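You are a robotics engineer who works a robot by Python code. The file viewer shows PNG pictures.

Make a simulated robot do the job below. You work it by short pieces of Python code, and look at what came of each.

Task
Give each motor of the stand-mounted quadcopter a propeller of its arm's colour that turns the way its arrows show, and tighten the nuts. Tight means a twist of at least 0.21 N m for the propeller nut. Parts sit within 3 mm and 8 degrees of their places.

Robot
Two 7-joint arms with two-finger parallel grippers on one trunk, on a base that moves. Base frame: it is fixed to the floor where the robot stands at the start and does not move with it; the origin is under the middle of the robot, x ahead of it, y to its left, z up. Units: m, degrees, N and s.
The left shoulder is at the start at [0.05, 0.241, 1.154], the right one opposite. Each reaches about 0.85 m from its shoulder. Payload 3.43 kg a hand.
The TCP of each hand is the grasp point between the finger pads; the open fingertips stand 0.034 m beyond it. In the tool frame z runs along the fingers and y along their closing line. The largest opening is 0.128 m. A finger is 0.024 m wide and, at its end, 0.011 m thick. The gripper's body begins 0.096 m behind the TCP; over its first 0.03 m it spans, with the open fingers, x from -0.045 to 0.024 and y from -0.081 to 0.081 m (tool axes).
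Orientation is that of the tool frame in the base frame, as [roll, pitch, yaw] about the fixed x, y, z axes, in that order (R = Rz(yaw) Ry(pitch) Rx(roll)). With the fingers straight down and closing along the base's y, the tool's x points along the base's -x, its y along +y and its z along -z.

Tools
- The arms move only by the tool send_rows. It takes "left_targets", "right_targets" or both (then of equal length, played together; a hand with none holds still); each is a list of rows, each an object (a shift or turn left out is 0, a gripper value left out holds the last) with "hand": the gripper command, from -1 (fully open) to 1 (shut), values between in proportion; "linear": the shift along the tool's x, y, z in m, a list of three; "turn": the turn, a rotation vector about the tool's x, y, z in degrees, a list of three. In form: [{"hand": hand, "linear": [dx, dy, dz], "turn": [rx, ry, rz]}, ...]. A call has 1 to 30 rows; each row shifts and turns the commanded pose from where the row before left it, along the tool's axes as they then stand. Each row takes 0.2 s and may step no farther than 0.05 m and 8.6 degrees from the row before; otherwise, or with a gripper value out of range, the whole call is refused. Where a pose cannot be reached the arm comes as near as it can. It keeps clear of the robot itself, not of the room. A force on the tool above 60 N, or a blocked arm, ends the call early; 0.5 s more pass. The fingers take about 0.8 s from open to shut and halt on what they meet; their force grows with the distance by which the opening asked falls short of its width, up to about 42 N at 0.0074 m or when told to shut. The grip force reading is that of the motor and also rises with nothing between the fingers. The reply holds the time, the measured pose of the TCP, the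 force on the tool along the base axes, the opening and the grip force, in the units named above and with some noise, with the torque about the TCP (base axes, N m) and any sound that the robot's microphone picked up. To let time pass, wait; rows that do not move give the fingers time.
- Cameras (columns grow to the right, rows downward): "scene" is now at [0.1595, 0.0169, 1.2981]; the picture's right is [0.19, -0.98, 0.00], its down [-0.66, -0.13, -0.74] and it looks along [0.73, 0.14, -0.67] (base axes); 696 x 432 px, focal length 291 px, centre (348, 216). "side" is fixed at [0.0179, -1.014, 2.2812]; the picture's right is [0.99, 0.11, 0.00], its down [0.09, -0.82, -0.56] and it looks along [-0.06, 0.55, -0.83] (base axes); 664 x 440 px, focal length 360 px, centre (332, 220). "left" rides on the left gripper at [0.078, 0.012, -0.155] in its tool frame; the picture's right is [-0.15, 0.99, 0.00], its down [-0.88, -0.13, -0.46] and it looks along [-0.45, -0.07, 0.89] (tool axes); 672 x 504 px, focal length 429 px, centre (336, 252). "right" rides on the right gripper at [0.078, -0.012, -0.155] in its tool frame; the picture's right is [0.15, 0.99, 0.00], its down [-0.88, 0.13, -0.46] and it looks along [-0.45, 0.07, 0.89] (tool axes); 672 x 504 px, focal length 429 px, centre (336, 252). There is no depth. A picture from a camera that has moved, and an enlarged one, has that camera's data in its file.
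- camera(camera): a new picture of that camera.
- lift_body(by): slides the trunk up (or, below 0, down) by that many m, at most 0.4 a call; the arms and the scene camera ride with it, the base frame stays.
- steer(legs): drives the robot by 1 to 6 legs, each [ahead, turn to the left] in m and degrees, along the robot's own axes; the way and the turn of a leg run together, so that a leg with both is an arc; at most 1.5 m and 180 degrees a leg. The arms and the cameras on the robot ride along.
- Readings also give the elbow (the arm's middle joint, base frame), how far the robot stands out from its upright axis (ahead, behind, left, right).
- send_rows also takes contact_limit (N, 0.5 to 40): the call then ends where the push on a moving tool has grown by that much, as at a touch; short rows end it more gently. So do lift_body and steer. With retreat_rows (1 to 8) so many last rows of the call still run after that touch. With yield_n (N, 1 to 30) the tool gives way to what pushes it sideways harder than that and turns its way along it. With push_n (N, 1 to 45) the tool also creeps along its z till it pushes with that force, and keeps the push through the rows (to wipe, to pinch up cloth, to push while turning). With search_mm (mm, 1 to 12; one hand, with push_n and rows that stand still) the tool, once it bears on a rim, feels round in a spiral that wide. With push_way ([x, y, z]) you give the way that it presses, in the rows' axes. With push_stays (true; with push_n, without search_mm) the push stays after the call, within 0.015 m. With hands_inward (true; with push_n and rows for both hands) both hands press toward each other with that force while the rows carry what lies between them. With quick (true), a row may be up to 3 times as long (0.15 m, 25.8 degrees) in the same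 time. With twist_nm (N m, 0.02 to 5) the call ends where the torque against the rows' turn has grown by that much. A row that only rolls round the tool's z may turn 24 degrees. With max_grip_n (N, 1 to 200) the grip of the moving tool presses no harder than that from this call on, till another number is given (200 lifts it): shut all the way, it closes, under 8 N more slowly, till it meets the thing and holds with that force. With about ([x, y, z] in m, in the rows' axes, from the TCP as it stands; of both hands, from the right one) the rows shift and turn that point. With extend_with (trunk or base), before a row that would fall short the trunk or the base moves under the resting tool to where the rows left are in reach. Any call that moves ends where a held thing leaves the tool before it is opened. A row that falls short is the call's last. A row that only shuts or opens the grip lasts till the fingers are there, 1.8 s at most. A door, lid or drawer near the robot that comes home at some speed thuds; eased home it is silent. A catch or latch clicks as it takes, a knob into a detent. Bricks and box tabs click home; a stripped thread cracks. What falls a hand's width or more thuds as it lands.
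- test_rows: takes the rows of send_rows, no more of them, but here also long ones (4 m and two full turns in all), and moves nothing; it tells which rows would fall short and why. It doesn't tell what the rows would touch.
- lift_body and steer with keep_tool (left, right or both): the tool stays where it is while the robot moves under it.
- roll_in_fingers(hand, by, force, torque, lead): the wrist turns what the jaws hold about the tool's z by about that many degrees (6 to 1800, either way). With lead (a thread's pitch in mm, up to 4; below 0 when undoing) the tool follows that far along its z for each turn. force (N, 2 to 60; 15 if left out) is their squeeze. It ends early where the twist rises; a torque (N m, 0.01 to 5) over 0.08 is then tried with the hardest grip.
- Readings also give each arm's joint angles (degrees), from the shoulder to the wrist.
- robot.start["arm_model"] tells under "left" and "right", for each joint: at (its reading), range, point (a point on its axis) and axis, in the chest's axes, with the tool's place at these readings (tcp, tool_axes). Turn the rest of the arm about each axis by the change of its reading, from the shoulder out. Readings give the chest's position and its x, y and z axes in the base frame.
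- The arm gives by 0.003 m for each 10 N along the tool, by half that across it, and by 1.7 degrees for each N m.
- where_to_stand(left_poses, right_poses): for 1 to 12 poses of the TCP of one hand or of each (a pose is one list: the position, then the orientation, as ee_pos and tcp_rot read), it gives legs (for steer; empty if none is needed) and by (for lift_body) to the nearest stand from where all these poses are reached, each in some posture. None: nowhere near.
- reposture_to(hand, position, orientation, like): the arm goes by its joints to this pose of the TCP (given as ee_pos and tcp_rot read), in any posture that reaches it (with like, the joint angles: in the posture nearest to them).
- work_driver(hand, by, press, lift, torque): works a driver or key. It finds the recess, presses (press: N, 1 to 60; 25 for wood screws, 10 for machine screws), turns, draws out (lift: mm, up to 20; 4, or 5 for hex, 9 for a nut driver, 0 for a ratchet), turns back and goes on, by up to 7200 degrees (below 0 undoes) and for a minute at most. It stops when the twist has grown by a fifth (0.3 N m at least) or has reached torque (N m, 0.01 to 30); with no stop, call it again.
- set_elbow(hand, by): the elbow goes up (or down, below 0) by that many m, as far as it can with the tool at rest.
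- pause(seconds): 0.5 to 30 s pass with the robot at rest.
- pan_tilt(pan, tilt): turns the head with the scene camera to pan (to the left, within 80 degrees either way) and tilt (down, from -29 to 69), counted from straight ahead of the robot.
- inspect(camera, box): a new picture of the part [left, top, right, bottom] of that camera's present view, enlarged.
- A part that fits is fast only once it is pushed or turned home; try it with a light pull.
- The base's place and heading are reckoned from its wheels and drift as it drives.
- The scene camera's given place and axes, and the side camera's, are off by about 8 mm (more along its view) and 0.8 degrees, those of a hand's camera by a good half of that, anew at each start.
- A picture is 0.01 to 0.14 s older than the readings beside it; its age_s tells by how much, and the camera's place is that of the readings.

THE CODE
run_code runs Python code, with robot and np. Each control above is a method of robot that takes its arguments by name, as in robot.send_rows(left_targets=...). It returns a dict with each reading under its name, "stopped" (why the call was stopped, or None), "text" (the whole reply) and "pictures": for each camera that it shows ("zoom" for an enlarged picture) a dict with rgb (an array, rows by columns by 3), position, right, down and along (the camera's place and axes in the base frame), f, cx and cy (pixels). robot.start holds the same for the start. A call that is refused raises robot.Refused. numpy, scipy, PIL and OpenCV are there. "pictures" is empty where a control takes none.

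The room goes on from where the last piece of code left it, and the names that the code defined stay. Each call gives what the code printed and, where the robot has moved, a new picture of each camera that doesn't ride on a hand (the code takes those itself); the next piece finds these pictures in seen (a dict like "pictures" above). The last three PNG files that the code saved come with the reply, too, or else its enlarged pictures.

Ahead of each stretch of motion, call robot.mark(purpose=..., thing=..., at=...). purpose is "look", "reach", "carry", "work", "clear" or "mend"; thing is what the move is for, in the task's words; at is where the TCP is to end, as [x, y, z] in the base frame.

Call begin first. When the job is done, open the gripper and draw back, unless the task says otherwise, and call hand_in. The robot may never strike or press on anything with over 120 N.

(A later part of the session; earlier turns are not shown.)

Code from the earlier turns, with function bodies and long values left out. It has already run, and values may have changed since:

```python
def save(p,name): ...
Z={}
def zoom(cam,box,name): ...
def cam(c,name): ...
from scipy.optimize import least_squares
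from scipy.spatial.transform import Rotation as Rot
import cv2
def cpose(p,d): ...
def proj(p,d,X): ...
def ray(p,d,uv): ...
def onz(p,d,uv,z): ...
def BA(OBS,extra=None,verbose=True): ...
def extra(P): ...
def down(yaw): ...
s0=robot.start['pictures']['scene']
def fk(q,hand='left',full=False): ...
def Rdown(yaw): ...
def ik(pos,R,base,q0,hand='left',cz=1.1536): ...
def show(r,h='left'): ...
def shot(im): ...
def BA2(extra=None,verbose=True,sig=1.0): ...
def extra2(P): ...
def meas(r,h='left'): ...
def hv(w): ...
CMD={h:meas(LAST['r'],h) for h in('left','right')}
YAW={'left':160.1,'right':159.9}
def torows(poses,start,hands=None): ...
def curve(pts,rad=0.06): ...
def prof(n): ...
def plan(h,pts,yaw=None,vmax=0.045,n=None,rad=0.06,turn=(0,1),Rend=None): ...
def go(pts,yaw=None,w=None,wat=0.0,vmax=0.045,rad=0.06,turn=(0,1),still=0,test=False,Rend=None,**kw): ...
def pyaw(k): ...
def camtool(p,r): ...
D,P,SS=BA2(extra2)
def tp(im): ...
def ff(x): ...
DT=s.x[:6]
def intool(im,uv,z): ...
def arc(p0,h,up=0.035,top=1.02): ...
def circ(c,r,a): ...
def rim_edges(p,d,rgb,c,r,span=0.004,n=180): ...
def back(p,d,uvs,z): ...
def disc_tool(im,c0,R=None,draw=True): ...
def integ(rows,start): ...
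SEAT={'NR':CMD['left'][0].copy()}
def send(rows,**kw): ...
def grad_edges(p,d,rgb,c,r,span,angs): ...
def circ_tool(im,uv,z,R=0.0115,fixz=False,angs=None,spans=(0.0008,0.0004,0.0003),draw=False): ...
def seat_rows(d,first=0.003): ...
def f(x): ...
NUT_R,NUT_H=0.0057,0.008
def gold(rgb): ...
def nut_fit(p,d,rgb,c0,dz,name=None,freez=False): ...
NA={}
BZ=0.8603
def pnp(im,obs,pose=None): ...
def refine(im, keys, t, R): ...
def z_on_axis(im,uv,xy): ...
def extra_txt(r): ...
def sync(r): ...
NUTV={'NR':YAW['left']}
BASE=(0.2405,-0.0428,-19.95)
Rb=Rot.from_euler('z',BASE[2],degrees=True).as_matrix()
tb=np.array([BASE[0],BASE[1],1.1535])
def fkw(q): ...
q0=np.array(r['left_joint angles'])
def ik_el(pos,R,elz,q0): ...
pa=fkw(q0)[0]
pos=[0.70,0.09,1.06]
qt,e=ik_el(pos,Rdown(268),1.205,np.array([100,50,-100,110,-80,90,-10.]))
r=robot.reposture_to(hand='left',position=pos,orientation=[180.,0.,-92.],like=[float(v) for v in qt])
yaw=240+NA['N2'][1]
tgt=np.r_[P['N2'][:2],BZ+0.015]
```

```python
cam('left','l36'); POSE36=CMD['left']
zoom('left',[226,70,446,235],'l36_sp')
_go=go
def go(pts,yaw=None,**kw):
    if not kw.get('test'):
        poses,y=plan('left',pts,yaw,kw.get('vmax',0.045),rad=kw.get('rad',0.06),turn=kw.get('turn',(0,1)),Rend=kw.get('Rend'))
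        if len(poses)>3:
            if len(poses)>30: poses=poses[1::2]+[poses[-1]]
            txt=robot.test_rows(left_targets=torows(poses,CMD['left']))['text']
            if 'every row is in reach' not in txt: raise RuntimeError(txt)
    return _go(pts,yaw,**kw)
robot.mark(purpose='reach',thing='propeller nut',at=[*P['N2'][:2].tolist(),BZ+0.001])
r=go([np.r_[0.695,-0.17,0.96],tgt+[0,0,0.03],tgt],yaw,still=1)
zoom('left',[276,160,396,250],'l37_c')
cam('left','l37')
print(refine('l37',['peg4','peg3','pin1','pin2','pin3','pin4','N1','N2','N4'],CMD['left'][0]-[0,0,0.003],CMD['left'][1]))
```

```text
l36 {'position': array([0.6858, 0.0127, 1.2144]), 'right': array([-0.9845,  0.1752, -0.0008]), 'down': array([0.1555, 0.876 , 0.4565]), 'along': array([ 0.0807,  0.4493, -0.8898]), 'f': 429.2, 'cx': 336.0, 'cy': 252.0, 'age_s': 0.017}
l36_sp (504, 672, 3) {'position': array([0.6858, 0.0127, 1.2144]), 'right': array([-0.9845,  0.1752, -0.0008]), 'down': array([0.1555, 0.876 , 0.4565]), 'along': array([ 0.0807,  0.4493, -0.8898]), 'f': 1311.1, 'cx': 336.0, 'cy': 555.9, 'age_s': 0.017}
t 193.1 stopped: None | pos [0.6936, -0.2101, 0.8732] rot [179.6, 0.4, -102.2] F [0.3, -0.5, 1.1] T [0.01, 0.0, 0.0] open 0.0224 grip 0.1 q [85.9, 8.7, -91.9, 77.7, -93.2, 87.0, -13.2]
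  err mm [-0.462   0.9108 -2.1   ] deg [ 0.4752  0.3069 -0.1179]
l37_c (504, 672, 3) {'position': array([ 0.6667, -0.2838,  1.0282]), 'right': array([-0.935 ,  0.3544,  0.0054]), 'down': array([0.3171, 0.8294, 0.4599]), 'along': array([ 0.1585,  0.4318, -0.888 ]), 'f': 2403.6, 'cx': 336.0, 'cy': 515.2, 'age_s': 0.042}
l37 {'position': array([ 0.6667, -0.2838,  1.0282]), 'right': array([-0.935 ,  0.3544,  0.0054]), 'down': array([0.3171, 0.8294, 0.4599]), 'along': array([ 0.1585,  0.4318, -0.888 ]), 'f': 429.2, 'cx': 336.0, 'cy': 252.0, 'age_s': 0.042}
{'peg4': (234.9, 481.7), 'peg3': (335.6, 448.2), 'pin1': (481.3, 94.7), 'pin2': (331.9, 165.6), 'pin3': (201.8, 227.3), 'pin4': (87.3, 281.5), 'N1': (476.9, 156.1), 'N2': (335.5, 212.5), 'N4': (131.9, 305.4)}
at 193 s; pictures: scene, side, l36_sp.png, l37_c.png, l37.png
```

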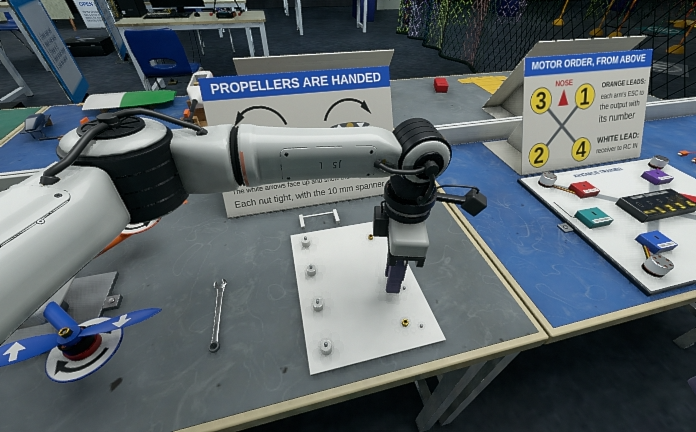

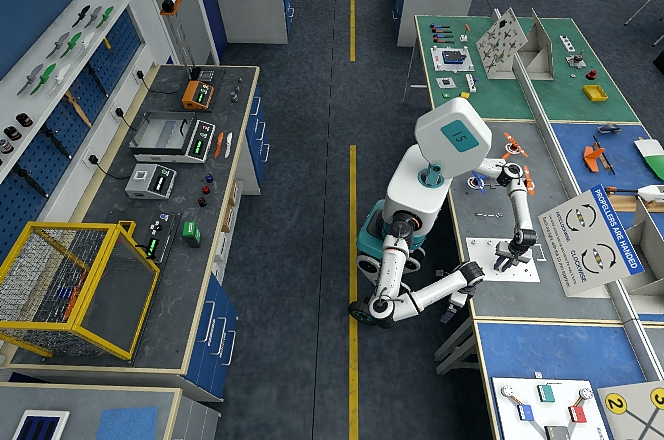

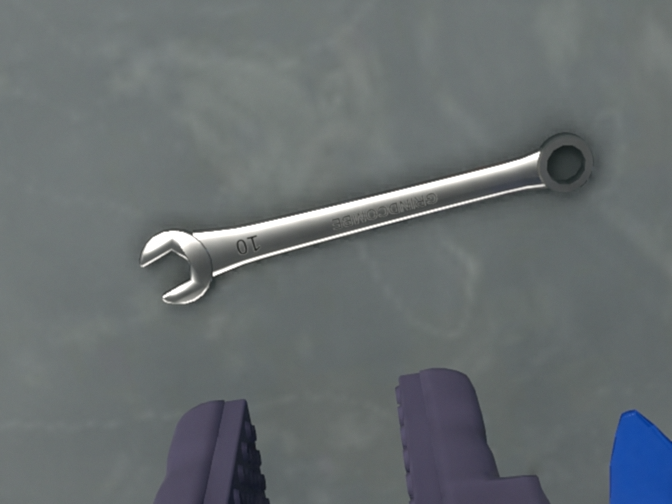

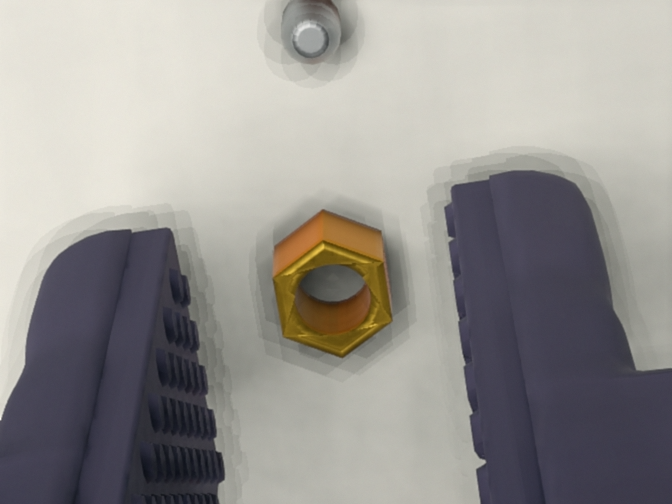

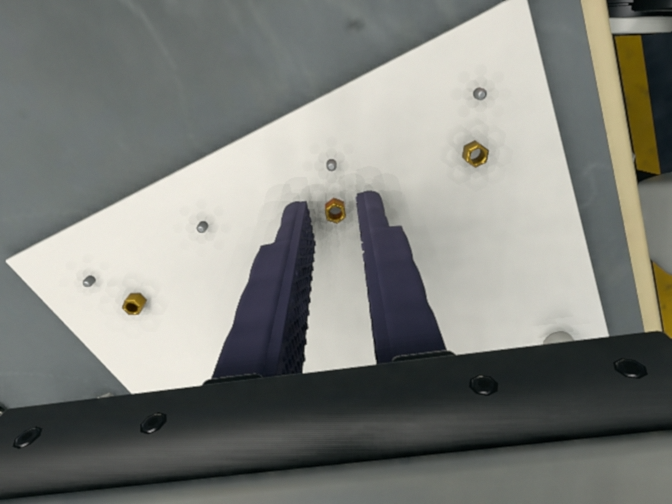

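```python
def gold(rgb):
    hsv=cv2.cvtColor(np.asarray(rgb).astype(np.uint8),cv2.COLOR_RGB2HSV)
    return ((hsv[...,0]>=8)&(hsv[...,0]<=38)&(hsv[...,1]>70)).astype(np.uint8)
sync(r)
t,R=pnp('l37',dict(pin1=(481,94.5),pin2=(331,165.5),pin3=(201,228),pin4=(87,282),N1=(476,156),N4=(132,306),N2=(335.5,213.5),cFR=(6,262)))
zb=t[2]-P['cFL'][2]
n,a=nut_fit(tp('l37_c'),DT,Z['l37_c']['rgb'],np.array([0,0,zb-NUT_H]),NUT_H)
def to_tool_target(x_now,x_want,yaw=None):
    p0,R0=CMD['left']; return p0+R0@np.array(x_now)-Rdown(YAW['left'] if yaw is None else yaw)@np.array(x_want)
g=to_tool_target(n,[0,-0.00025,0.0302],YAW['left']-a)
r=go([g],YAW['left']-a,vmax=0.008)
zoom('left',[276,175,396,265],'l38_c'); cam('left','l38')
n,a=nut_fit(tp('l38_c'),DT,Z['l38_c']['rgb'],np.array([0,0,0.0302]),NUT_H,name='l38_c')
```

```text
pnp offset mm [ 0.5909 -1.7362 -0.9185] [ 0.0644 -0.0318  0.1336] res [-0.9 -0.1  0.5  0.8  0.8  0.6  0.2  1.7  0.2 -0.4  0.2  1.  -0.3 -1.  -0.7 -2.6] board z in tool 51.9212136147581
nut [-0.7619 -0.1111] vertex angle -0.4 R 5.77 rms 0.3
t 193.8 stopped: None | pos [0.693, -0.2089, 0.8607] rot [-179.7, -0.2, -101.9] F [1.1, 0.8, -0.9] T [0.0, 0.02, -0.01] open 0.0224 grip 0.1 q [84.7, 9.3, -92.8, 78.5, -94.6, 85.2, -12.4]
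  err mm [-0.39    0.063   1.2145] deg [-0.2574 -0.2524 -0.0533]
l38_c (504, 672, 3) {'position': array([ 0.6658, -0.2824,  1.0132]), 'right': array([-0.9377,  0.3472, -0.005 ]), 'down': array([0.3078, 0.8381, 0.4504]), 'along': array([ 0.1606,  0.4208, -0.8929]), 'f': 2403.6, 'cx': 336.0, 'cy': 431.2, 'age_s': 0.044}
l38 {'position': array([ 0.6658, -0.2824,  1.0132]), 'right': array([-0.9377,  0.3472, -0.005 ]), 'down': array([0.3078, 0.8381, 0.4504]), 'along': array([ 0.1606,  0.4208, -0.8929]), 'f': 429.2, 'cx': 336.0, 'cy': 252.0, 'age_s': 0.044}
nut [ 0.1959 -0.3758] vertex angle 0.8 R 5.78 rms 0.3
at 194 s; pictures: scene, side, l38_c.png, l38.png, l38_c_fit.png
```

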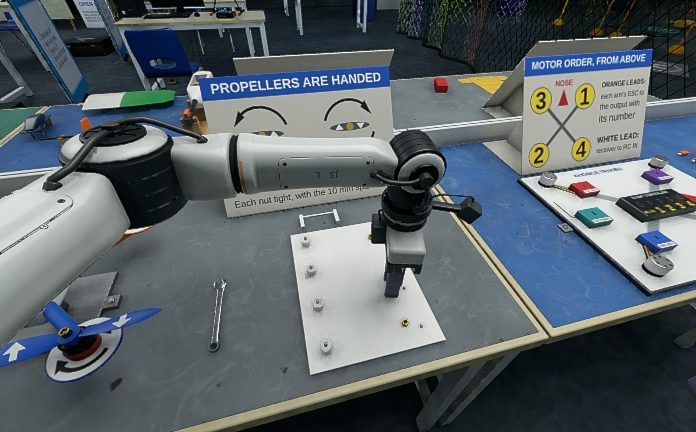

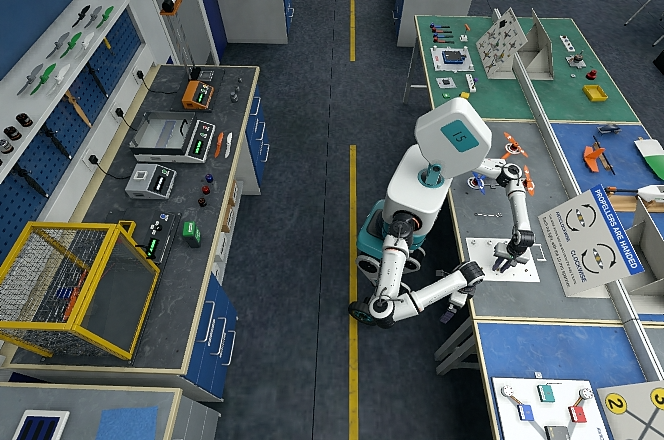

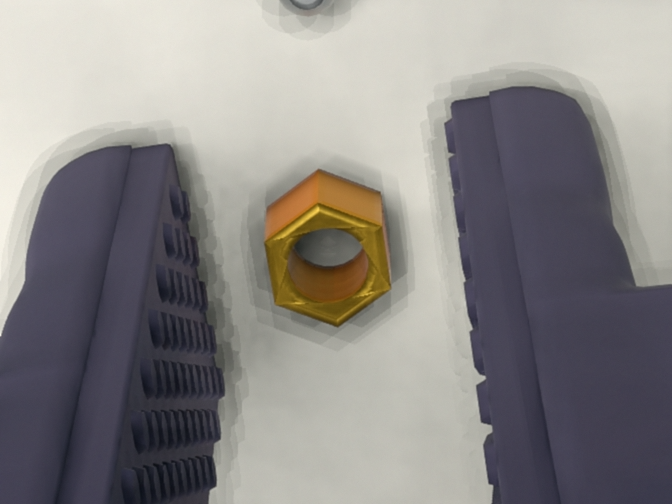

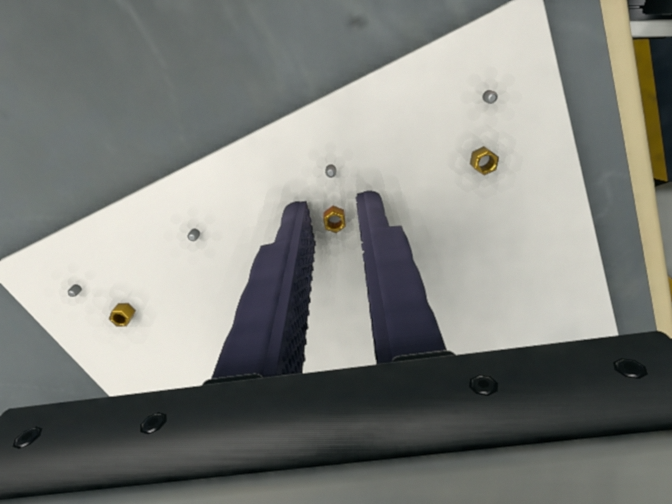

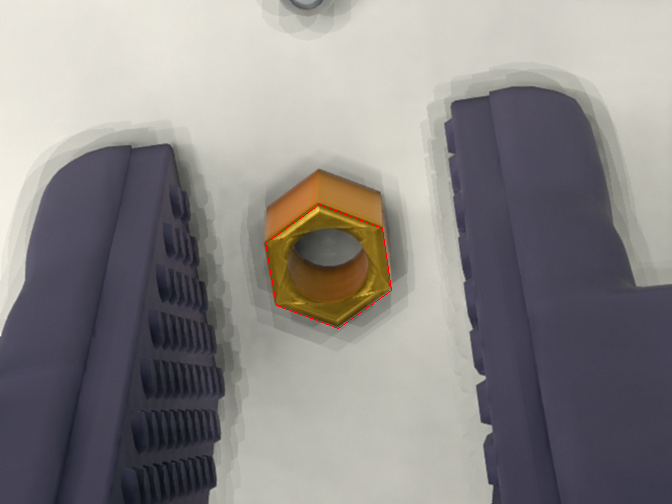

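```python
t,R=pnp('l38',dict(pin1=(491,98),pin2=(330,172),pin3=(192,236),pin4=(72,292),N1=(485,162),N4=(119,318),N2=(334.5,222)),meas(r))
zb=t[2]-P['cFL'][2]; assert 0.0365<zb<0.040
r=send([{'hand':1.0}],max_grip_n=25); assert 0.007<r['left_opening']<0.011
def carry_nut(m,yaw,via):
    p0,R0=CMD['left']; h=np.r_[SEAT[m][:2],0.9895]
    robot.mark(purpose='carry',thing='propeller nut',at=[*h[:2].tolist(),0.981])
    return go([p0+[0,0,0.06]]+via+[np.r_[h[:2],1.02],h],yaw,rad=0.07,turn=(0.04,0.96),still=1)
r=carry_nut('FR',421,[np.r_[0.74,-0.04,1.01]]); print(r['text'].split('right_elbow')[1][:120])
zoom('left',[276,160,396,250],'l39_n')
zoom('left',[216,90,456,290],'l39_c')
cd=disc_tool('l39_c',[0,0,CMD['left'][0][2]-0.9042])
```

```text
pnp offset mm [ 0.712  -1.1979 -2.5152] [-0.0066  0.0028 -0.0271] res [-0.4 -0.9  0.5  0.   0.4  0.5 -0.2  0.4  0.4  1.2 -0.  -0.6 -0.6 -0.5] board z in tool 37.824529824899365
t 194.8 stopped: None | pos [0.693, -0.2089, 0.8607] rot [-179.7, -0.2, -101.9] F [-0.4, 0.3, -0.1] T [-0.05, 0.0, 0.02] open 0.0095 grip 26.1 q [84.7, 9.3, -92.8, 78.5, -94.6, 85.2, -12.4]
t 200.5 stopped: None | pos [0.8648, 0.2497, 0.9879] rot [179.5, -0.2, 60.9] F [-0.4, -0.6, -0.5] T [0.01, 0.0, 0.01] open 0.0093 grip 25.7 q [95.3, 66.7, -85.4, 76.5, -90.3, 99.2, 90.7]
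  err mm [-1.2413  1.7686 -1.6   ] deg [-0.0679 -0.5342 -0.1009]
: [0.1504, -0.5909, 1.1735]
left joints allow a turn about the tool's z of: [260.0, -80.0]
trunk travel left (down, up):
l39_n (504, 672, 3) {'position': array([0.9122, 0.3103, 1.1429]), 'right': array([ 0.7927, -0.6096,  0.007 ]), 'down': array([-0.5461, -0.7051,  0.4523]), 'along': array([-0.2708, -0.3624, -0.8919]), 'f': 2403.6, 'cx': 336.0, 'cy': 515.2, 'age_s': 0.039}
l39_c (504, 672, 3) {'position': array([0.9122, 0.3103, 1.1429]), 'right': array([ 0.7927, -0.6096,  0.007 ]), 'down': array([-0.5461, -0.7051,  0.4523]), 'along': array([-0.2708, -0.3624, -0.8919]), 'f': 1081.6, 'cx': 336.0, 'cy': 408.2, 'age_s': 0.039}
disc in tool mm [ 0.4055  1.1597 84.1657] n 238 med 0.031090245456423526
at 200 s; pictures: scene, side, l39_n.png, l39_c.png, l39_c_fit.png
```

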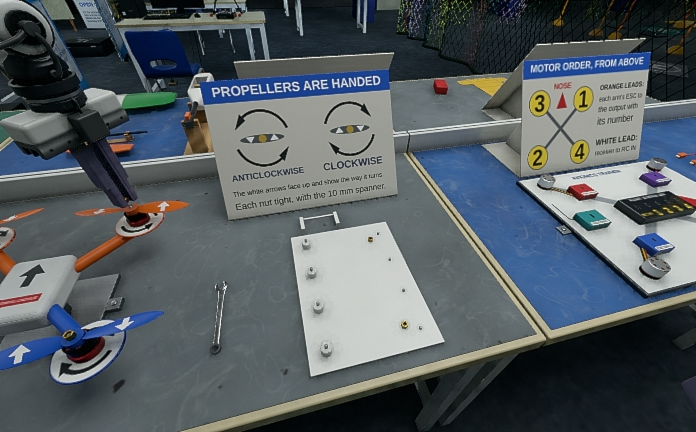

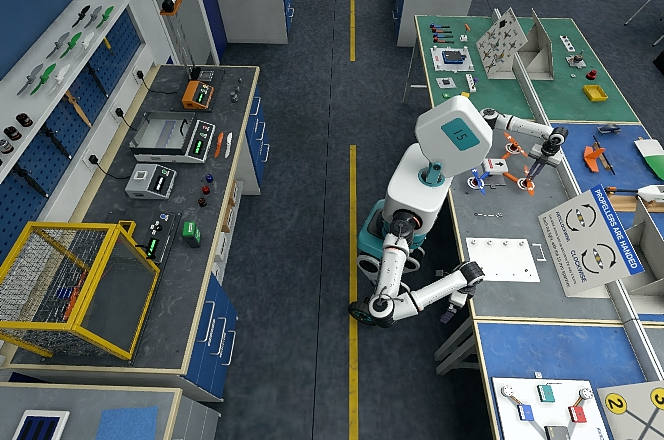

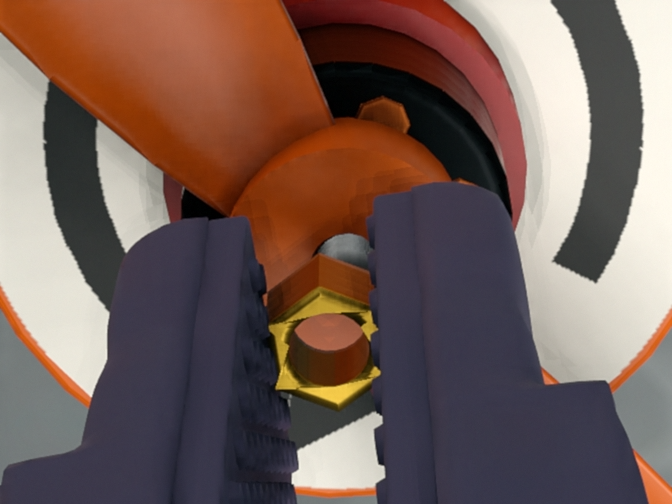

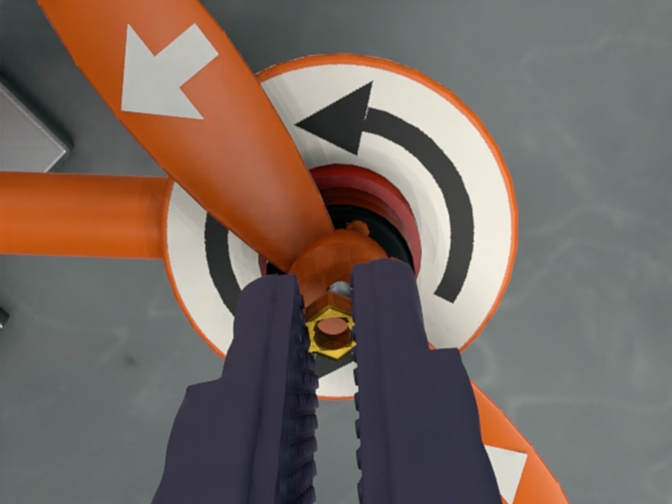

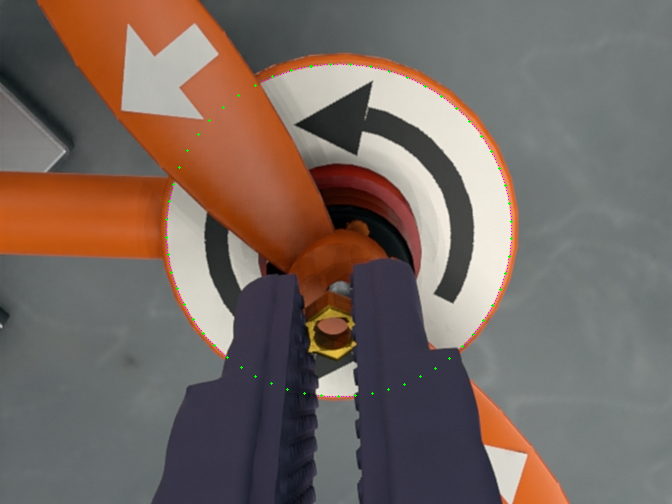

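```python
def tip_tool(cd,r): return cd+meas(r)[1].T@np.array([0,0,0.0403])
nut=intool('l39_n',(329,348),0.0298); tp_=tip_tool(cd,r); print(nut*1000,tp_*1000)
CMD['left']=(CMD['left'][0],Rot.from_rotvec(np.radians([-0.1,-0.45,0])).as_matrix()@CMD['left'][1])
g=to_tool_target(tp_,[nut[0],nut[1],0.0378+0.0018])
r=go([g],vmax=0.003,still=1)
zoom('left',[216,90,456,290],'l40_c')
cd=disc_tool('l40_c',[0,0,0.080],draw=False); tp_=tip_tool(cd,r); print((tp_-nut)*1000)
zoom('left',[276,160,396,250],'l40_n')
```

```text
[ 0.5798 -0.2765 29.8   ] [ 0.5462  1.5113 43.8675]
t 201.2 stopped: None | pos [0.8677, 0.2475, 0.9841] rot [180.0, 0.1, 60.8] F [-0.5, 0.6, 0.0] T [-0.04, 0.03, -0.02] open 0.0093 grip 25.9 q [94.9, 65.8, -85.5, 75.4, -90.2, 99.1, 90.4]
  err mm [-0.2332  0.5413 -1.1468] deg [-0.0874  0.0486 -0.2   ]
l40_c (504, 672, 3) {'position': array([0.9145, 0.3084, 1.1394]), 'right': array([ 0.7914, -0.6112,  0.0004]), 'down': array([-0.5432, -0.703 ,  0.4591]), 'along': array([-0.2803, -0.3635, -0.8884]), 'f': 1081.6, 'cx': 336.0, 'cy': 408.2, 'age_s': 0.042}
disc in tool mm [ 1.3774 -1.043  80.8023] n 239 med 0.029670011149098008
[ 0.7272 -0.7665 10.7024]
l40_n (504, 672, 3) {'position': array([0.9145, 0.3084, 1.1394]), 'right': array([ 0.7914, -0.6112,  0.0004]), 'down': array([-0.5432, -0.703 ,  0.4591]), 'along': array([-0.2803, -0.3635, -0.8884]), 'f': 2403.6, 'cx': 336.0, 'cy': 515.2, 'age_s': 0.042}
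at 201 s; pictures: scene, side, l40_c.png, l40_n.png
```

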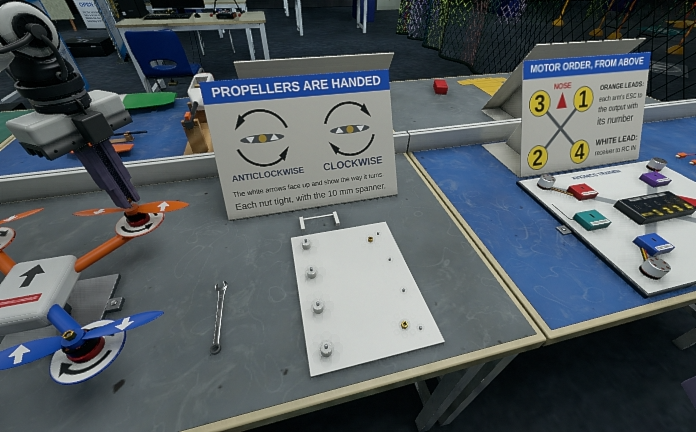

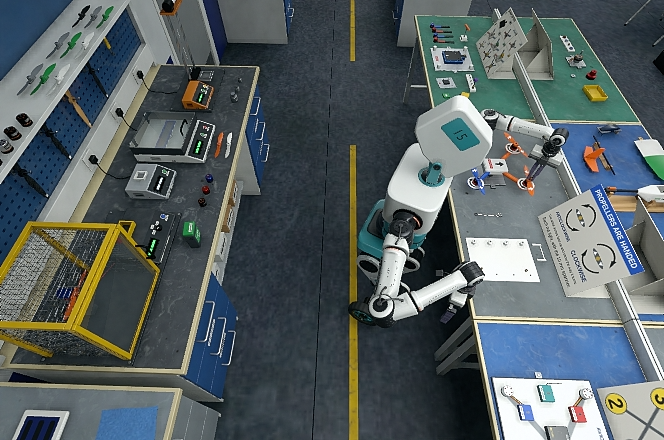

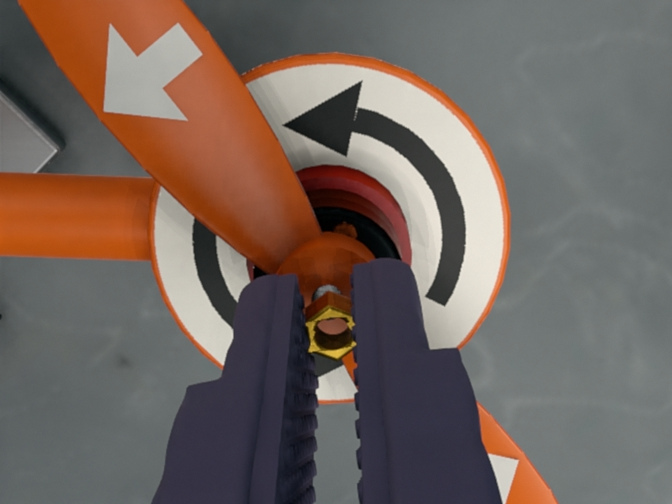

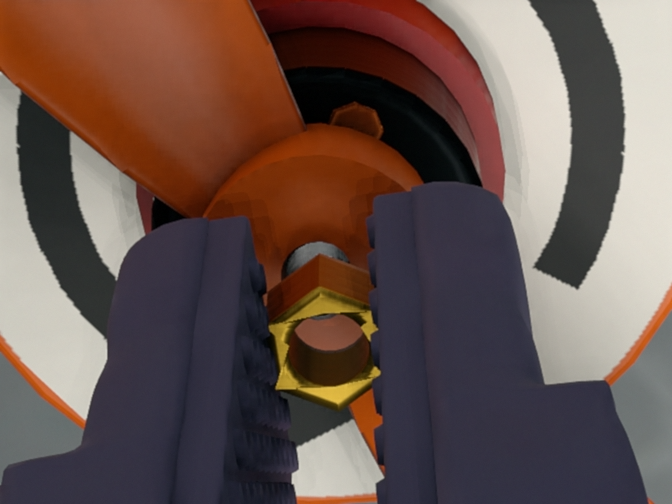

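```python
rows=[{'linear':[0.00045,-0.00045,0.001]}]+[{'linear':[0,0,0.001]}]*5
r=send(rows,contact_limit=3)
zoom('left',[216,90,456,290],'l41_c')
cd=disc_tool('l41_c',[0,0,0.077],draw=False); tp_=tip_tool(cd,r); print((tp_-nut)*1000)
zoom('left',[276,160,396,250],'l41_n')
```

```text
t 203.0 stopped: stopped in row 6 (left hand): the force on the tool changed by as much as was asked; the commanded pose now lies on the row's line, as far along as the tool got | pos [0.8658, 0.248, 0.9794] rot [180.0, 0.1, 60.8] F [0.7, -1.6, -0.1] T [-0.04, 0.03, -0.01] open 0.0093 grip 25.5 q [94.3, 66.2, -85.6, 75.7, -90.2, 98.5, 90.4]
l41_c (504, 672, 3) {'position': array([0.9144, 0.3096, 1.1345]), 'right': array([ 0.7933, -0.6088,  0.    ]), 'down': array([-0.5415, -0.7054,  0.4572]), 'along': array([-0.2783, -0.3627, -0.8893]), 'f': 1081.6, 'cx': 336.0, 'cy': 408.2, 'age_s': 0.043}
disc in tool mm [ 0.9935 -0.1549 75.8971] n 236 med 0.02494615055253363
[0.3434 0.1216 5.7972]
l41_n (504, 672, 3) {'position': array([0.9144, 0.3096, 1.1345]), 'right': array([ 0.7933, -0.6088,  0.    ]), 'down': array([-0.5415, -0.7054,  0.4572]), 'along': array([-0.2783, -0.3627, -0.8893]), 'f': 2403.6, 'cx': 336.0, 'cy': 515.2, 'age_s': 0.043}
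at 203 s; pictures: scene, side, l41_c.png, l41_n.png
```

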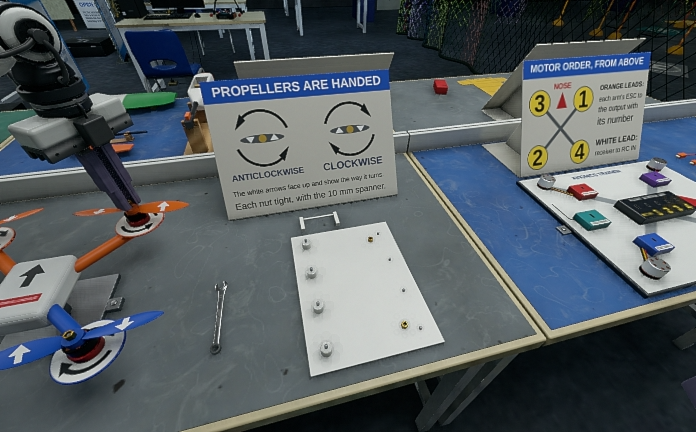

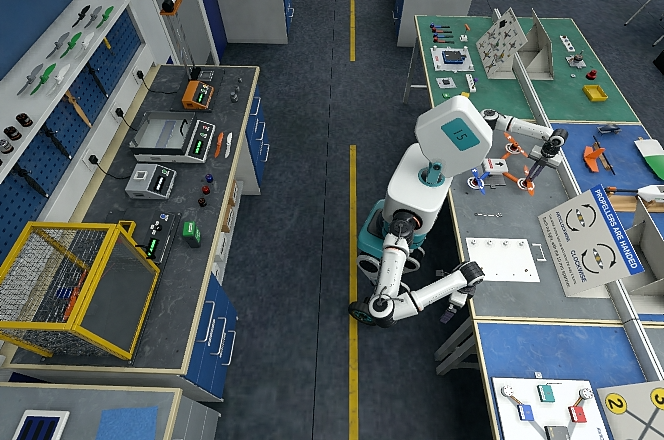

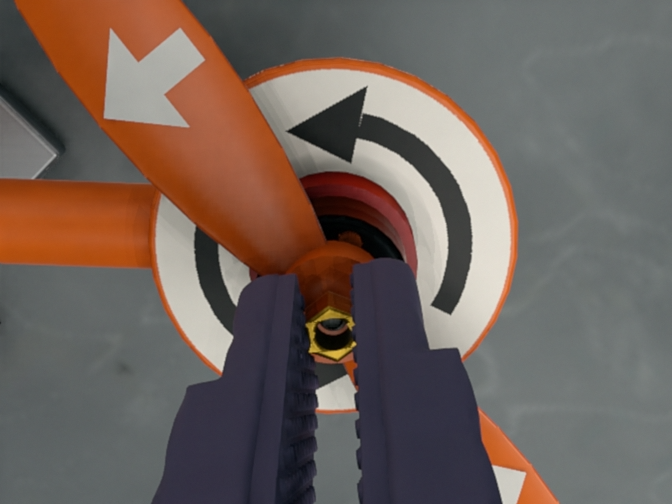

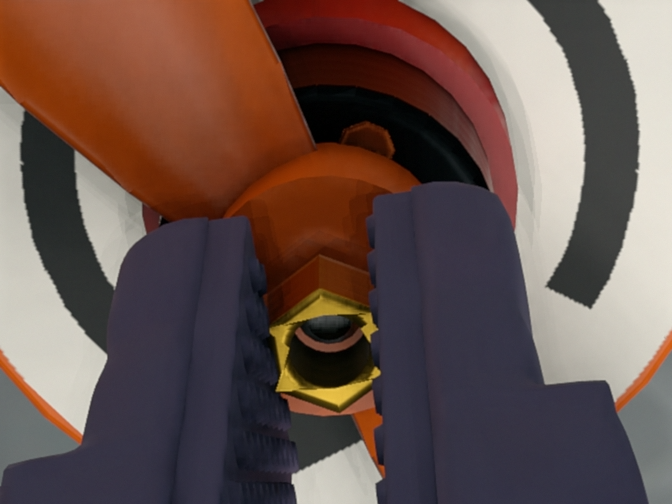

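```python
def rollrows(a):
    n=int(np.ceil(abs(a)/23.9))+1; w=np.ones(n); w[0]=w[-1]=0.5
    return [{'turn':[0,0,float(a*k/w.sum())]} for k in w]
def tst(rows):
    txt=robot.test_rows(left_targets=rows)['text']
    if 'every row is in reach' not in txt: raise RuntimeError(txt)
def look(name,z0,zoomn=True):
    p=robot.inspect(camera='left',box=[216,90,456,290])['pictures']['zoom']; Z[name+'_c']=p
    cd=disc_tool(name+'_c',[0,0,z0],draw=False)
    if zoomn:
        p=robot.inspect(camera='left',box=[276,160,396,250])['pictures']['zoom']; Z[name+'_n']=p; save(p,name+'_n.png')
    return cd
robot.mark(purpose='work',thing='propeller nut',at=CMD['left'][0].tolist())
rows=rollrows(240); tst(rows+rollrows(-300))
r=send(rows,push_n=4,twist_nm=0.15,about=[0.0007,0,0.034]); sync(r); YAW['left']=421-240
cd=look('l42',0.075)
assert not r['stopped']
r=send([{'hand':hv(0.019)},{'linear':[0,0,-0.0008]}]+rollrows(-300)); YAW['left']+=300
cd=look('l43',0.075)
```

```text
t 206.1 stopped: None | pos [0.8688, 0.2491, 0.9787] rot [-179.7, 0.0, -179.2] F [0.0, 0.6, 4.3] T [-0.01, 0.04, 0.0] open 0.0093 grip 25.4 q [89.8, 65.7, -79.2, 74.9, -92.6, 100.2, -150.3]
disc in tool mm [ 1.0149 -0.0001 74.8735] n 201 med 0.031013426363121765
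t 210.2 stopped: None | pos [0.868, 0.2486, 0.9766] rot [-179.9, 0.3, 121.3] F [-0.1, 1.1, 0.0] T [-0.01, -0.04, 0.03] open 0.0188 grip 0.1 q [86.4, 65.7, -75.0, 75.3, -94.2, 100.9, 150.4]
disc in tool mm [ 0.4618 -0.9499 73.239 ] n 229 med 0.057506524391272296
at 210 s; pictures: scene, side, l42_n.png, l43_n.png
```

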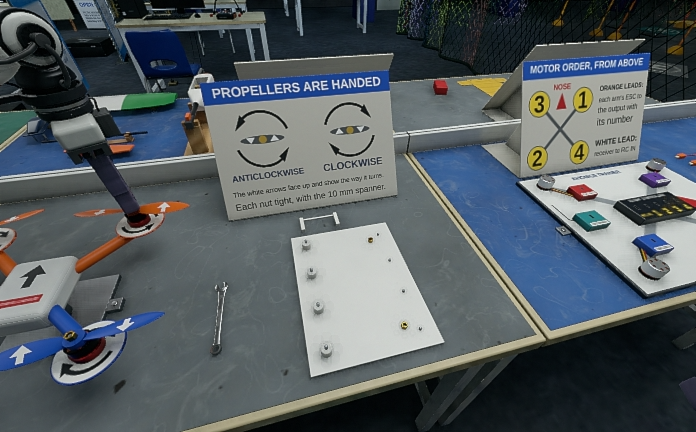

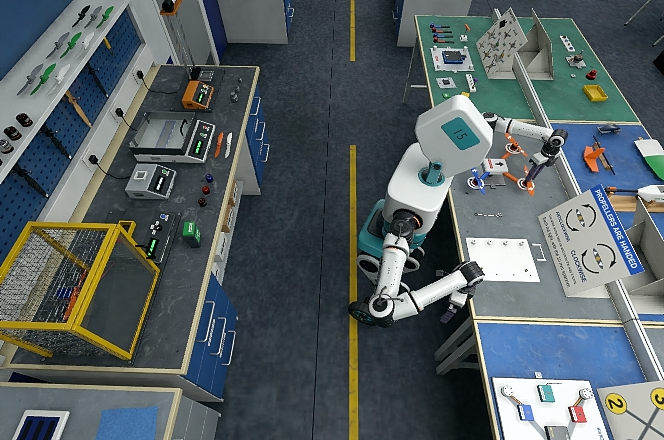

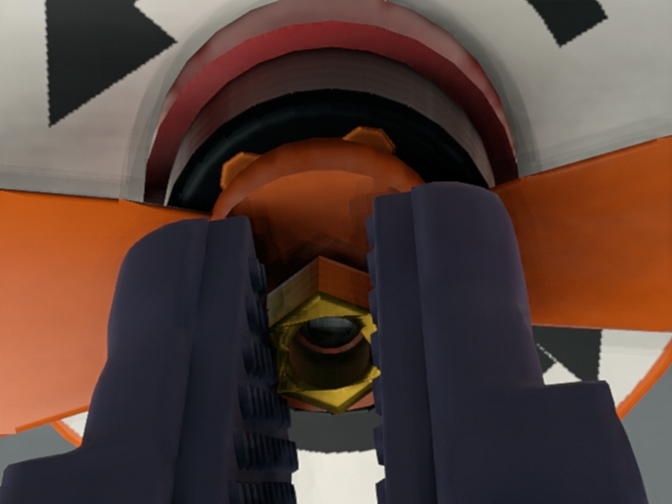

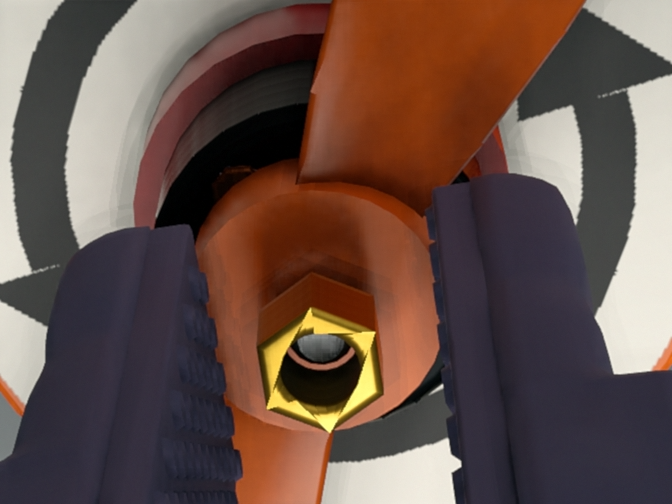

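```python
AX=np.array([-0.0001,-0.00025])
def stroke(cd,r,a=300,zt=0.0725,name='ls'):
    top=cd+meas(r)[1].T@np.array([0,0,0.040])
    corr=np.r_[0.7*(top[:2]-AX),0.7*(cd[2]-zt)]; corr[np.abs(corr)<0.00025]=0
    rows=([{'linear':corr.tolist()}] if np.any(corr) else [])+[{'hand':1.0}]+rollrows(a)
    tst(rows); y0=YAW['left']; q0=r['left_joint angles'][6]
    r=send(rows,max_grip_n=15,twist_nm=0.08)
    done=q0-r['left_joint angles'][6]; YAW['left']=y0-(done if r['stopped'] else a)
    print('rolled',round(done))
    return r,done
def rewind(a=300,z0=0.0725,name='lr'):
    rows=[{'hand':hv(0.019)}]+rollrows(-a); tst(rows)
    r=send(rows); YAW['left']+=a
    return r,look(name,z0)
TOT=240
for i in range(2):
    r,dn=stroke(cd,r); TOT+=dn
    if r['stopped']: break
    r,cd=rewind(name='l44_%d'%i)
print(TOT)
```

```text
t 214.7 stopped: None | pos [0.8682, 0.2485, 0.9761] rot [179.9, -0.1, -179.0] F [0.1, 1.6, 0.2] T [0.03, -0.06, -0.03] open 0.0093 grip 24.8 q [87.6, 65.4, -76.4, 75.1, -93.8, 100.9, -150.0]
rolled 300
t 220.8 stopped: None | pos [0.869, 0.2494, 0.9791] rot [-179.8, 0.3, 121.0] F [0.8, 0.3, 0.9] T [0.04, 0.05, -0.01] open 0.0193 grip 0.0 q [81.4, 65.3, -69.3, 75.5, -96.4, 101.1, 149.8]
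disc in tool mm [ 1.0426 -1.4128 73.9163] n 234 med 0.06287637881250904
t 225.2 stopped: None | pos [0.8673, 0.2489, 0.9763] rot [-179.9, -0.3, -179.2] F [-0.2, 0.1, -0.3] T [0.03, 0.01, 0.0] open 0.0093 grip 24.1 q [84.0, 65.8, -74.0, 75.7, -94.8, 99.8, -150.0]
rolled 300
t 229.6 stopped: None | pos [0.867, 0.2487, 0.9766] rot [-179.6, 0.2, 121.2] F [-0.5, 0.0, 1.1] T [0.0, 0.03, 0.0] open 0.0189 grip 0.1 q [79.0, 65.3, -66.7, 76.0, -97.4, 101.6, 150.1]
disc in tool mm [-0.0224  0.4201 71.6758] n 222 med 0.053049974086460255
840.2
at 230 s; pictures: scene, side, l44_0_n.png, l44_1_n.png
```

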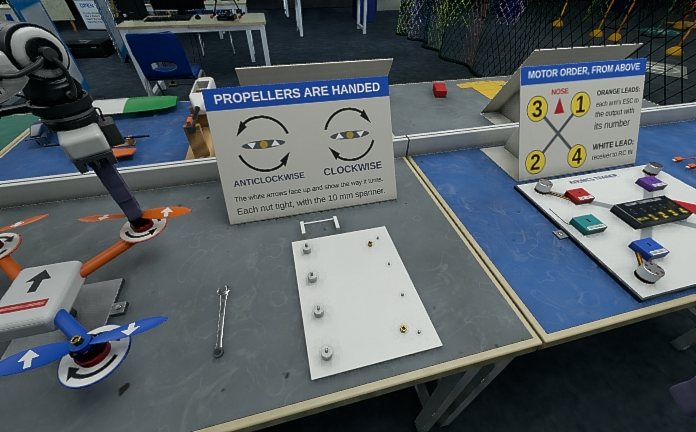

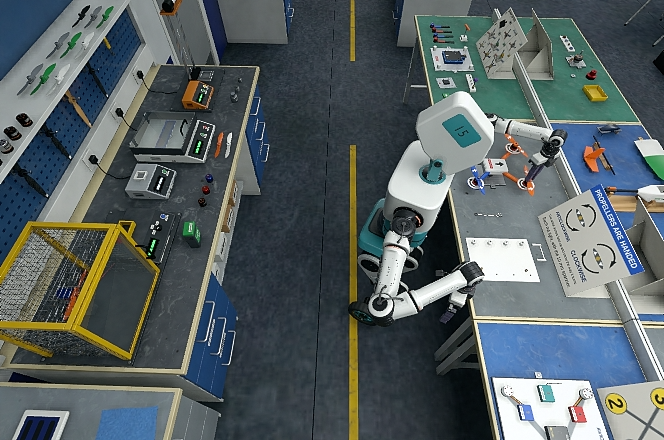

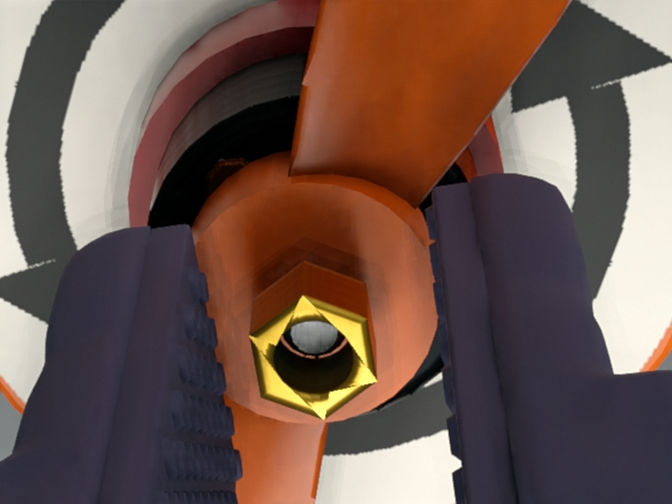

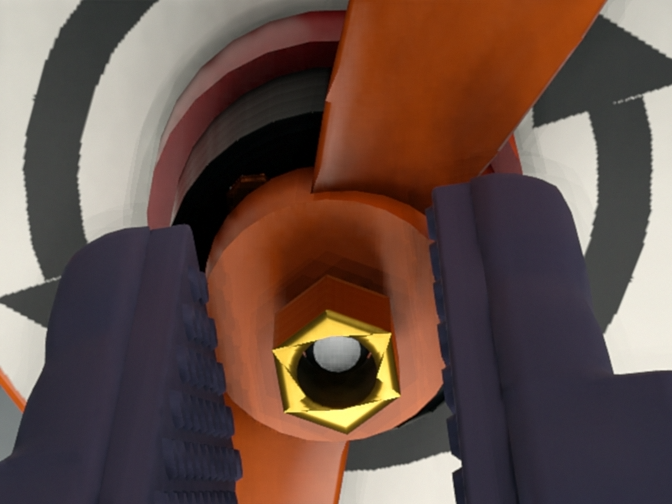

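```python
for i in range(4):
    r,dn=stroke(cd,r); TOT+=dn
    if r['stopped']: break
    r,cd=rewind(name='l45_%d'%i)
print(TOT); print(r['text'])
if r['stopped']: cd=look('l46',0.072)
```

```text
t 234.6 stopped: None | pos [0.8674, 0.249, 0.9765] rot [-179.8, -0.2, -179.2] F [-3.1, 0.3, -0.1] T [0.02, 0.07, -0.03] open 0.0091 grip 20.7 q [80.0, 65.3, -68.2, 75.6, -96.9, 101.3, -150.3]
rolled 300
t 239.1 stopped: None | pos [0.8687, 0.2501, 0.9758] rot [-179.9, 0.1, 121.1] F [-0.8, 0.7, -1.0] T [-0.01, 0.0, 0.01] open 0.0193 grip 0.0 q [71.3, 63.2, -54.7, 75.8, -102.8, 105.6, 149.4]
disc in tool mm [ 0.38   -0.5099 72.1276] n 226 med 0.050129702908158214
t 243.6 stopped: None | pos [0.8685, 0.2505, 0.9759] rot [-179.5, -0.2, -179.4] F [0.2, -0.5, 0.6] T [-0.01, -0.02, 0.01] open 0.0093 grip 17.5 q [76.5, 64.7, -62.8, 75.7, -99.0, 102.9, -150.7]
rolled 300
t 247.4 stopped: None | pos [0.8685, 0.2502, 0.9756] rot [-179.8, 0.2, 121.2] F [-0.6, -0.4, -0.1] T [0.03, 0.0, 0.04] open 0.0196 grip 0.1 q [69.4, 62.9, -52.5, 76.0, -103.7, 105.8, 149.3]
disc in tool mm [ 0.3002 -0.3315 71.9277] n 228 med 0.05215924235473651
t 252.0 stopped: None | pos [0.8685, 0.2504, 0.9757] rot [-179.6, -0.2, -179.6] F [-2.5, 1.2, 0.0] T [0.03, 0.04, 0.0] open 0.0095 grip 18.9 q [75.5, 64.5, -62.1, 75.7, -99.5, 102.7, -150.9]
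rolled 300
t 255.6 stopped: None | pos [0.8672, 0.2488, 0.9767] rot [-179.9, 0.3, 121.0] F [0.2, 0.3, -0.1] T [0.0, 0.01, -0.05] open 0.0193 grip 0.1 q [73.0, 63.7, -56.4, 75.9, -101.9, 105.5, 149.4]
disc in tool mm [ 0.153  -0.5696 73.4247] n 222 med 0.04936761413450175
t 258.0 stopped: stopped in row 6 (left hand): the torque grew by the amount asked; the commanded pose is now the measured one | pos [0.8679, 0.2497, 0.9755] rot [-179.5, 0.4, 75.2] F [-0.3, 0.7, -0.6] T [0.0, 0.01, 0.07] open 0.0093 grip 11.2 q [73.7, 63.4, -57.4, 75.2, -101.4, 105.6, 103.3]
rolled 46
1786.9999999999998
clock: 258.0
left_ee_pos: [0.8679, 0.2497, 0.9755]
left_tcp_rot: [-179.5, 0.4, 75.2]
left_wrist_force: [-0.3, 0.7, -0.6]
left_wrist_torque: [0.0, 0.01, 0.07]
left_opening: 0.0093
left_grip_force: 11.2
left_joint angles: [73.7, 63.4, -57.4, 75.2, -101.4, 105.6, 103.3]
left_elbow: [0.6036, 0.3692, 1.1388]
right_ee_pos: [0.4098, -0.4702, 1.0301]
right_tcp_rot: [179.8, 0.0, 159.9]
right_wrist_force: [1.0, -0.2, 0.2]
right_wrist_torque: [0.05, 0.02, 0.0]
right_opening: 0.1279
right_grip_force: 0.0
right_joint angles: [91.0, 84.0, -69.5, 130.4, -75.6, 106.0, -131.4]
right_elbow: [0.151, -0.5909, 1.1805]
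left joints allow a turn about the tool's z of: [270.0, -70.0]
trunk travel left (down, up): [-0.341, 0.06]
robot x, y, heading: [0.2392, -0.0397, -19.6]
stands out: [0.557, 0.28, 0.59, 0.611]
chest position: [0.2416, -0.0428, 1.17]
chest axes: [[0.94, -0.3412, -0.0001], [0.3412, 0.94, 0.0], [0.0001, 0.0, 1.0]]
head pan, tilt: [10.7, 42.4]
stopped in row 6 (left hand): the torque grew by the amount asked; the commanded pose is now the measured one
disc in tool mm [-0.2851  0.1812 72.4384] n 227 med 0.055054004056587225
at 258 s; pictures: scene, side, l45_1_n.png, l45_2_n.png, l46_n.png
```

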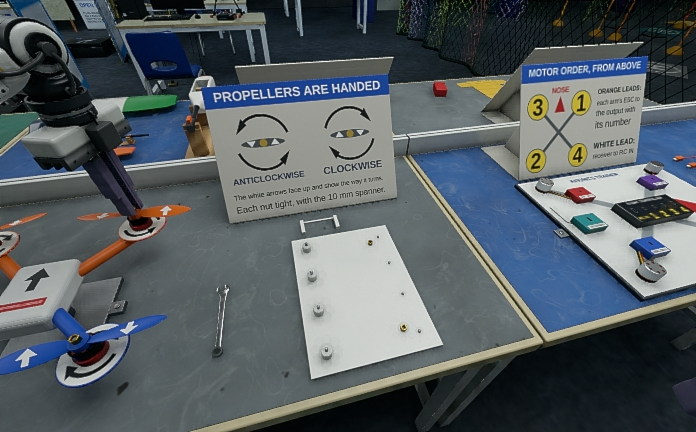

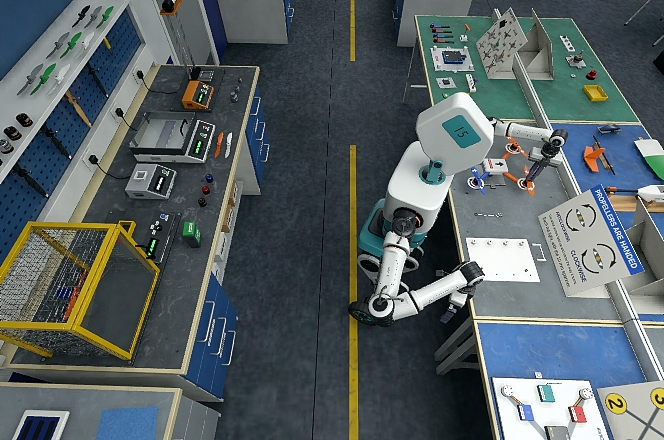

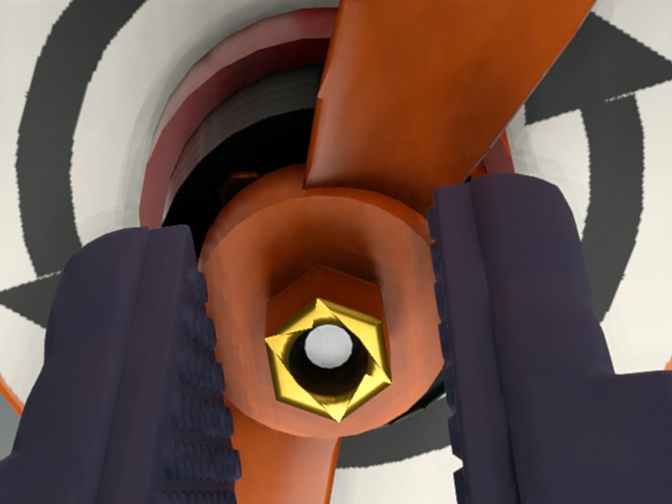

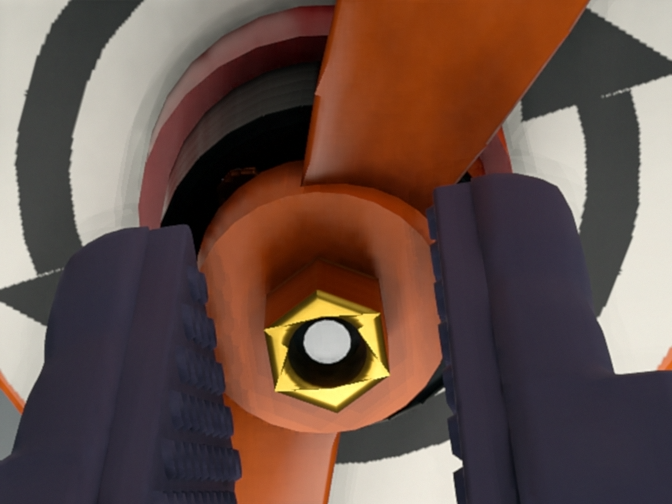

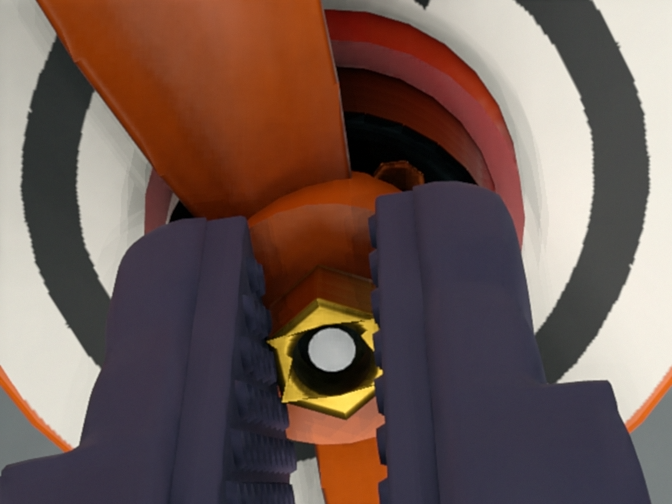

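```python
def tri(obs):
    A=np.zeros((3,3)); b=np.zeros(3)
    for p,d,uv in obs:
        c,v=ray(p,d,uv); M=np.eye(3)-np.outer(v,v); A+=M; b+=M@c
    return np.linalg.solve(A,b)
sd=robot.start['pictures']['side']
print('sign top',tri([(s0,D['scene'],(372,48)),(sd,D['side'],(601,184))]),tri([(s0,D['scene'],(528,54)),(sd,D['side'],(644,272))]))
sync(r); print(YAW); NUTV['FR']=YAW['left']
p0,R0=CMD['left']
robot.mark(purpose='clear',thing='propeller nut',at=(p0+[0,0,0.03]).tolist())
send([{'hand':hv(0.022)}],max_grip_n=25)
look('l47',0.072)
robot.mark(purpose='reach',thing='propeller nut',at=[*P['N4'][:2].tolist(),BZ+0.001])
yaw=360+NA['N4'][1]; tgt=np.r_[P['N4'][:2],BZ+0.015]
r=go([p0+[0,0,0.045],np.r_[0.81,0.1,1.01],np.r_[0.805,-0.13,0.96],tgt+[0,0,0.035],tgt],yaw,rad=0.06,turn=(0.08,0.92),still=1)
zoom('left',[276,160,396,250],'l48_c')
cam('left','l48')
print(refine('l48',['peg4','peg3','pin1','pin2','pin3','pin4','N1','N4','cFR','cFL'],CMD['left'][0]-[0,0,0.003],CMD['left'][1]))
```

```text
sign top [1.0865 0.1267 1.0798] [ 1.1186 -0.2958  1.078 ]
{'left': np.float64(435.2), 'right': 159.9}
t 258.8 stopped: None | pos [0.8679, 0.2497, 0.9755] rot [-179.6, 0.4, 74.7] F [-0.1, 0.3, 0.5] T [0.02, -0.01, -0.02] open 0.0216 grip 0.0 q [73.7, 63.4, -57.5, 75.2, -101.4, 105.6, 102.9]
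disc in tool mm [-0.2634  0.18   72.4341] n 215 med 0.05552497944981416
t 262.6 stopped: None | pos [0.8182, -0.1995, 0.8764] rot [180.0, -0.1, -20.7] F [-0.2, 0.6, 0.5] T [0.01, 0.0, 0.02] open 0.0216 grip 0.0 q [81.5, 1.8, -82.5, 43.4, -101.2, 88.6, 40.3]
  err mm [-2.9387  0.1082  1.1   ] deg [-0.0353 -0.0936 -0.079 ]
l48_c (504, 672, 3) {'position': array([ 0.8863, -0.2384,  1.0299]), 'right': array([-0.4878, -0.8729,  0.0005]), 'down': array([-0.7783,  0.4352,  0.4527]), 'along': array([-0.3954,  0.2204, -0.8917]), 'f': 2403.6, 'cx': 336.0, 'cy': 515.2, 'age_s': 0.044}
l48 {'position': array([ 0.8863, -0.2384,  1.0299]), 'right': array([-0.4878, -0.8729,  0.0005]), 'down': array([-0.7783,  0.4352,  0.4527]), 'along': array([-0.3954,  0.2204, -0.8917]), 'f': 429.2, 'cx': 336.0, 'cy': 252.0, 'age_s': 0.044}
{'peg4': (110.3, 337.6), 'peg3': (203.9, 419.1), 'pin1': (537.2, 432.8), 'pin2': (490.0, 362.1), 'pin3': (431.6, 274.7), 'pin4': (357.2, 163.1), 'N1': (497.9, 441.5), 'N4': (335.5, 212.6), 'cFR': (370.2, 58.9), 'cFL': (47.1, 293.3)}
at 263 s; pictures: scene, side, l47_n.png, l48_c.png, l48.png
```

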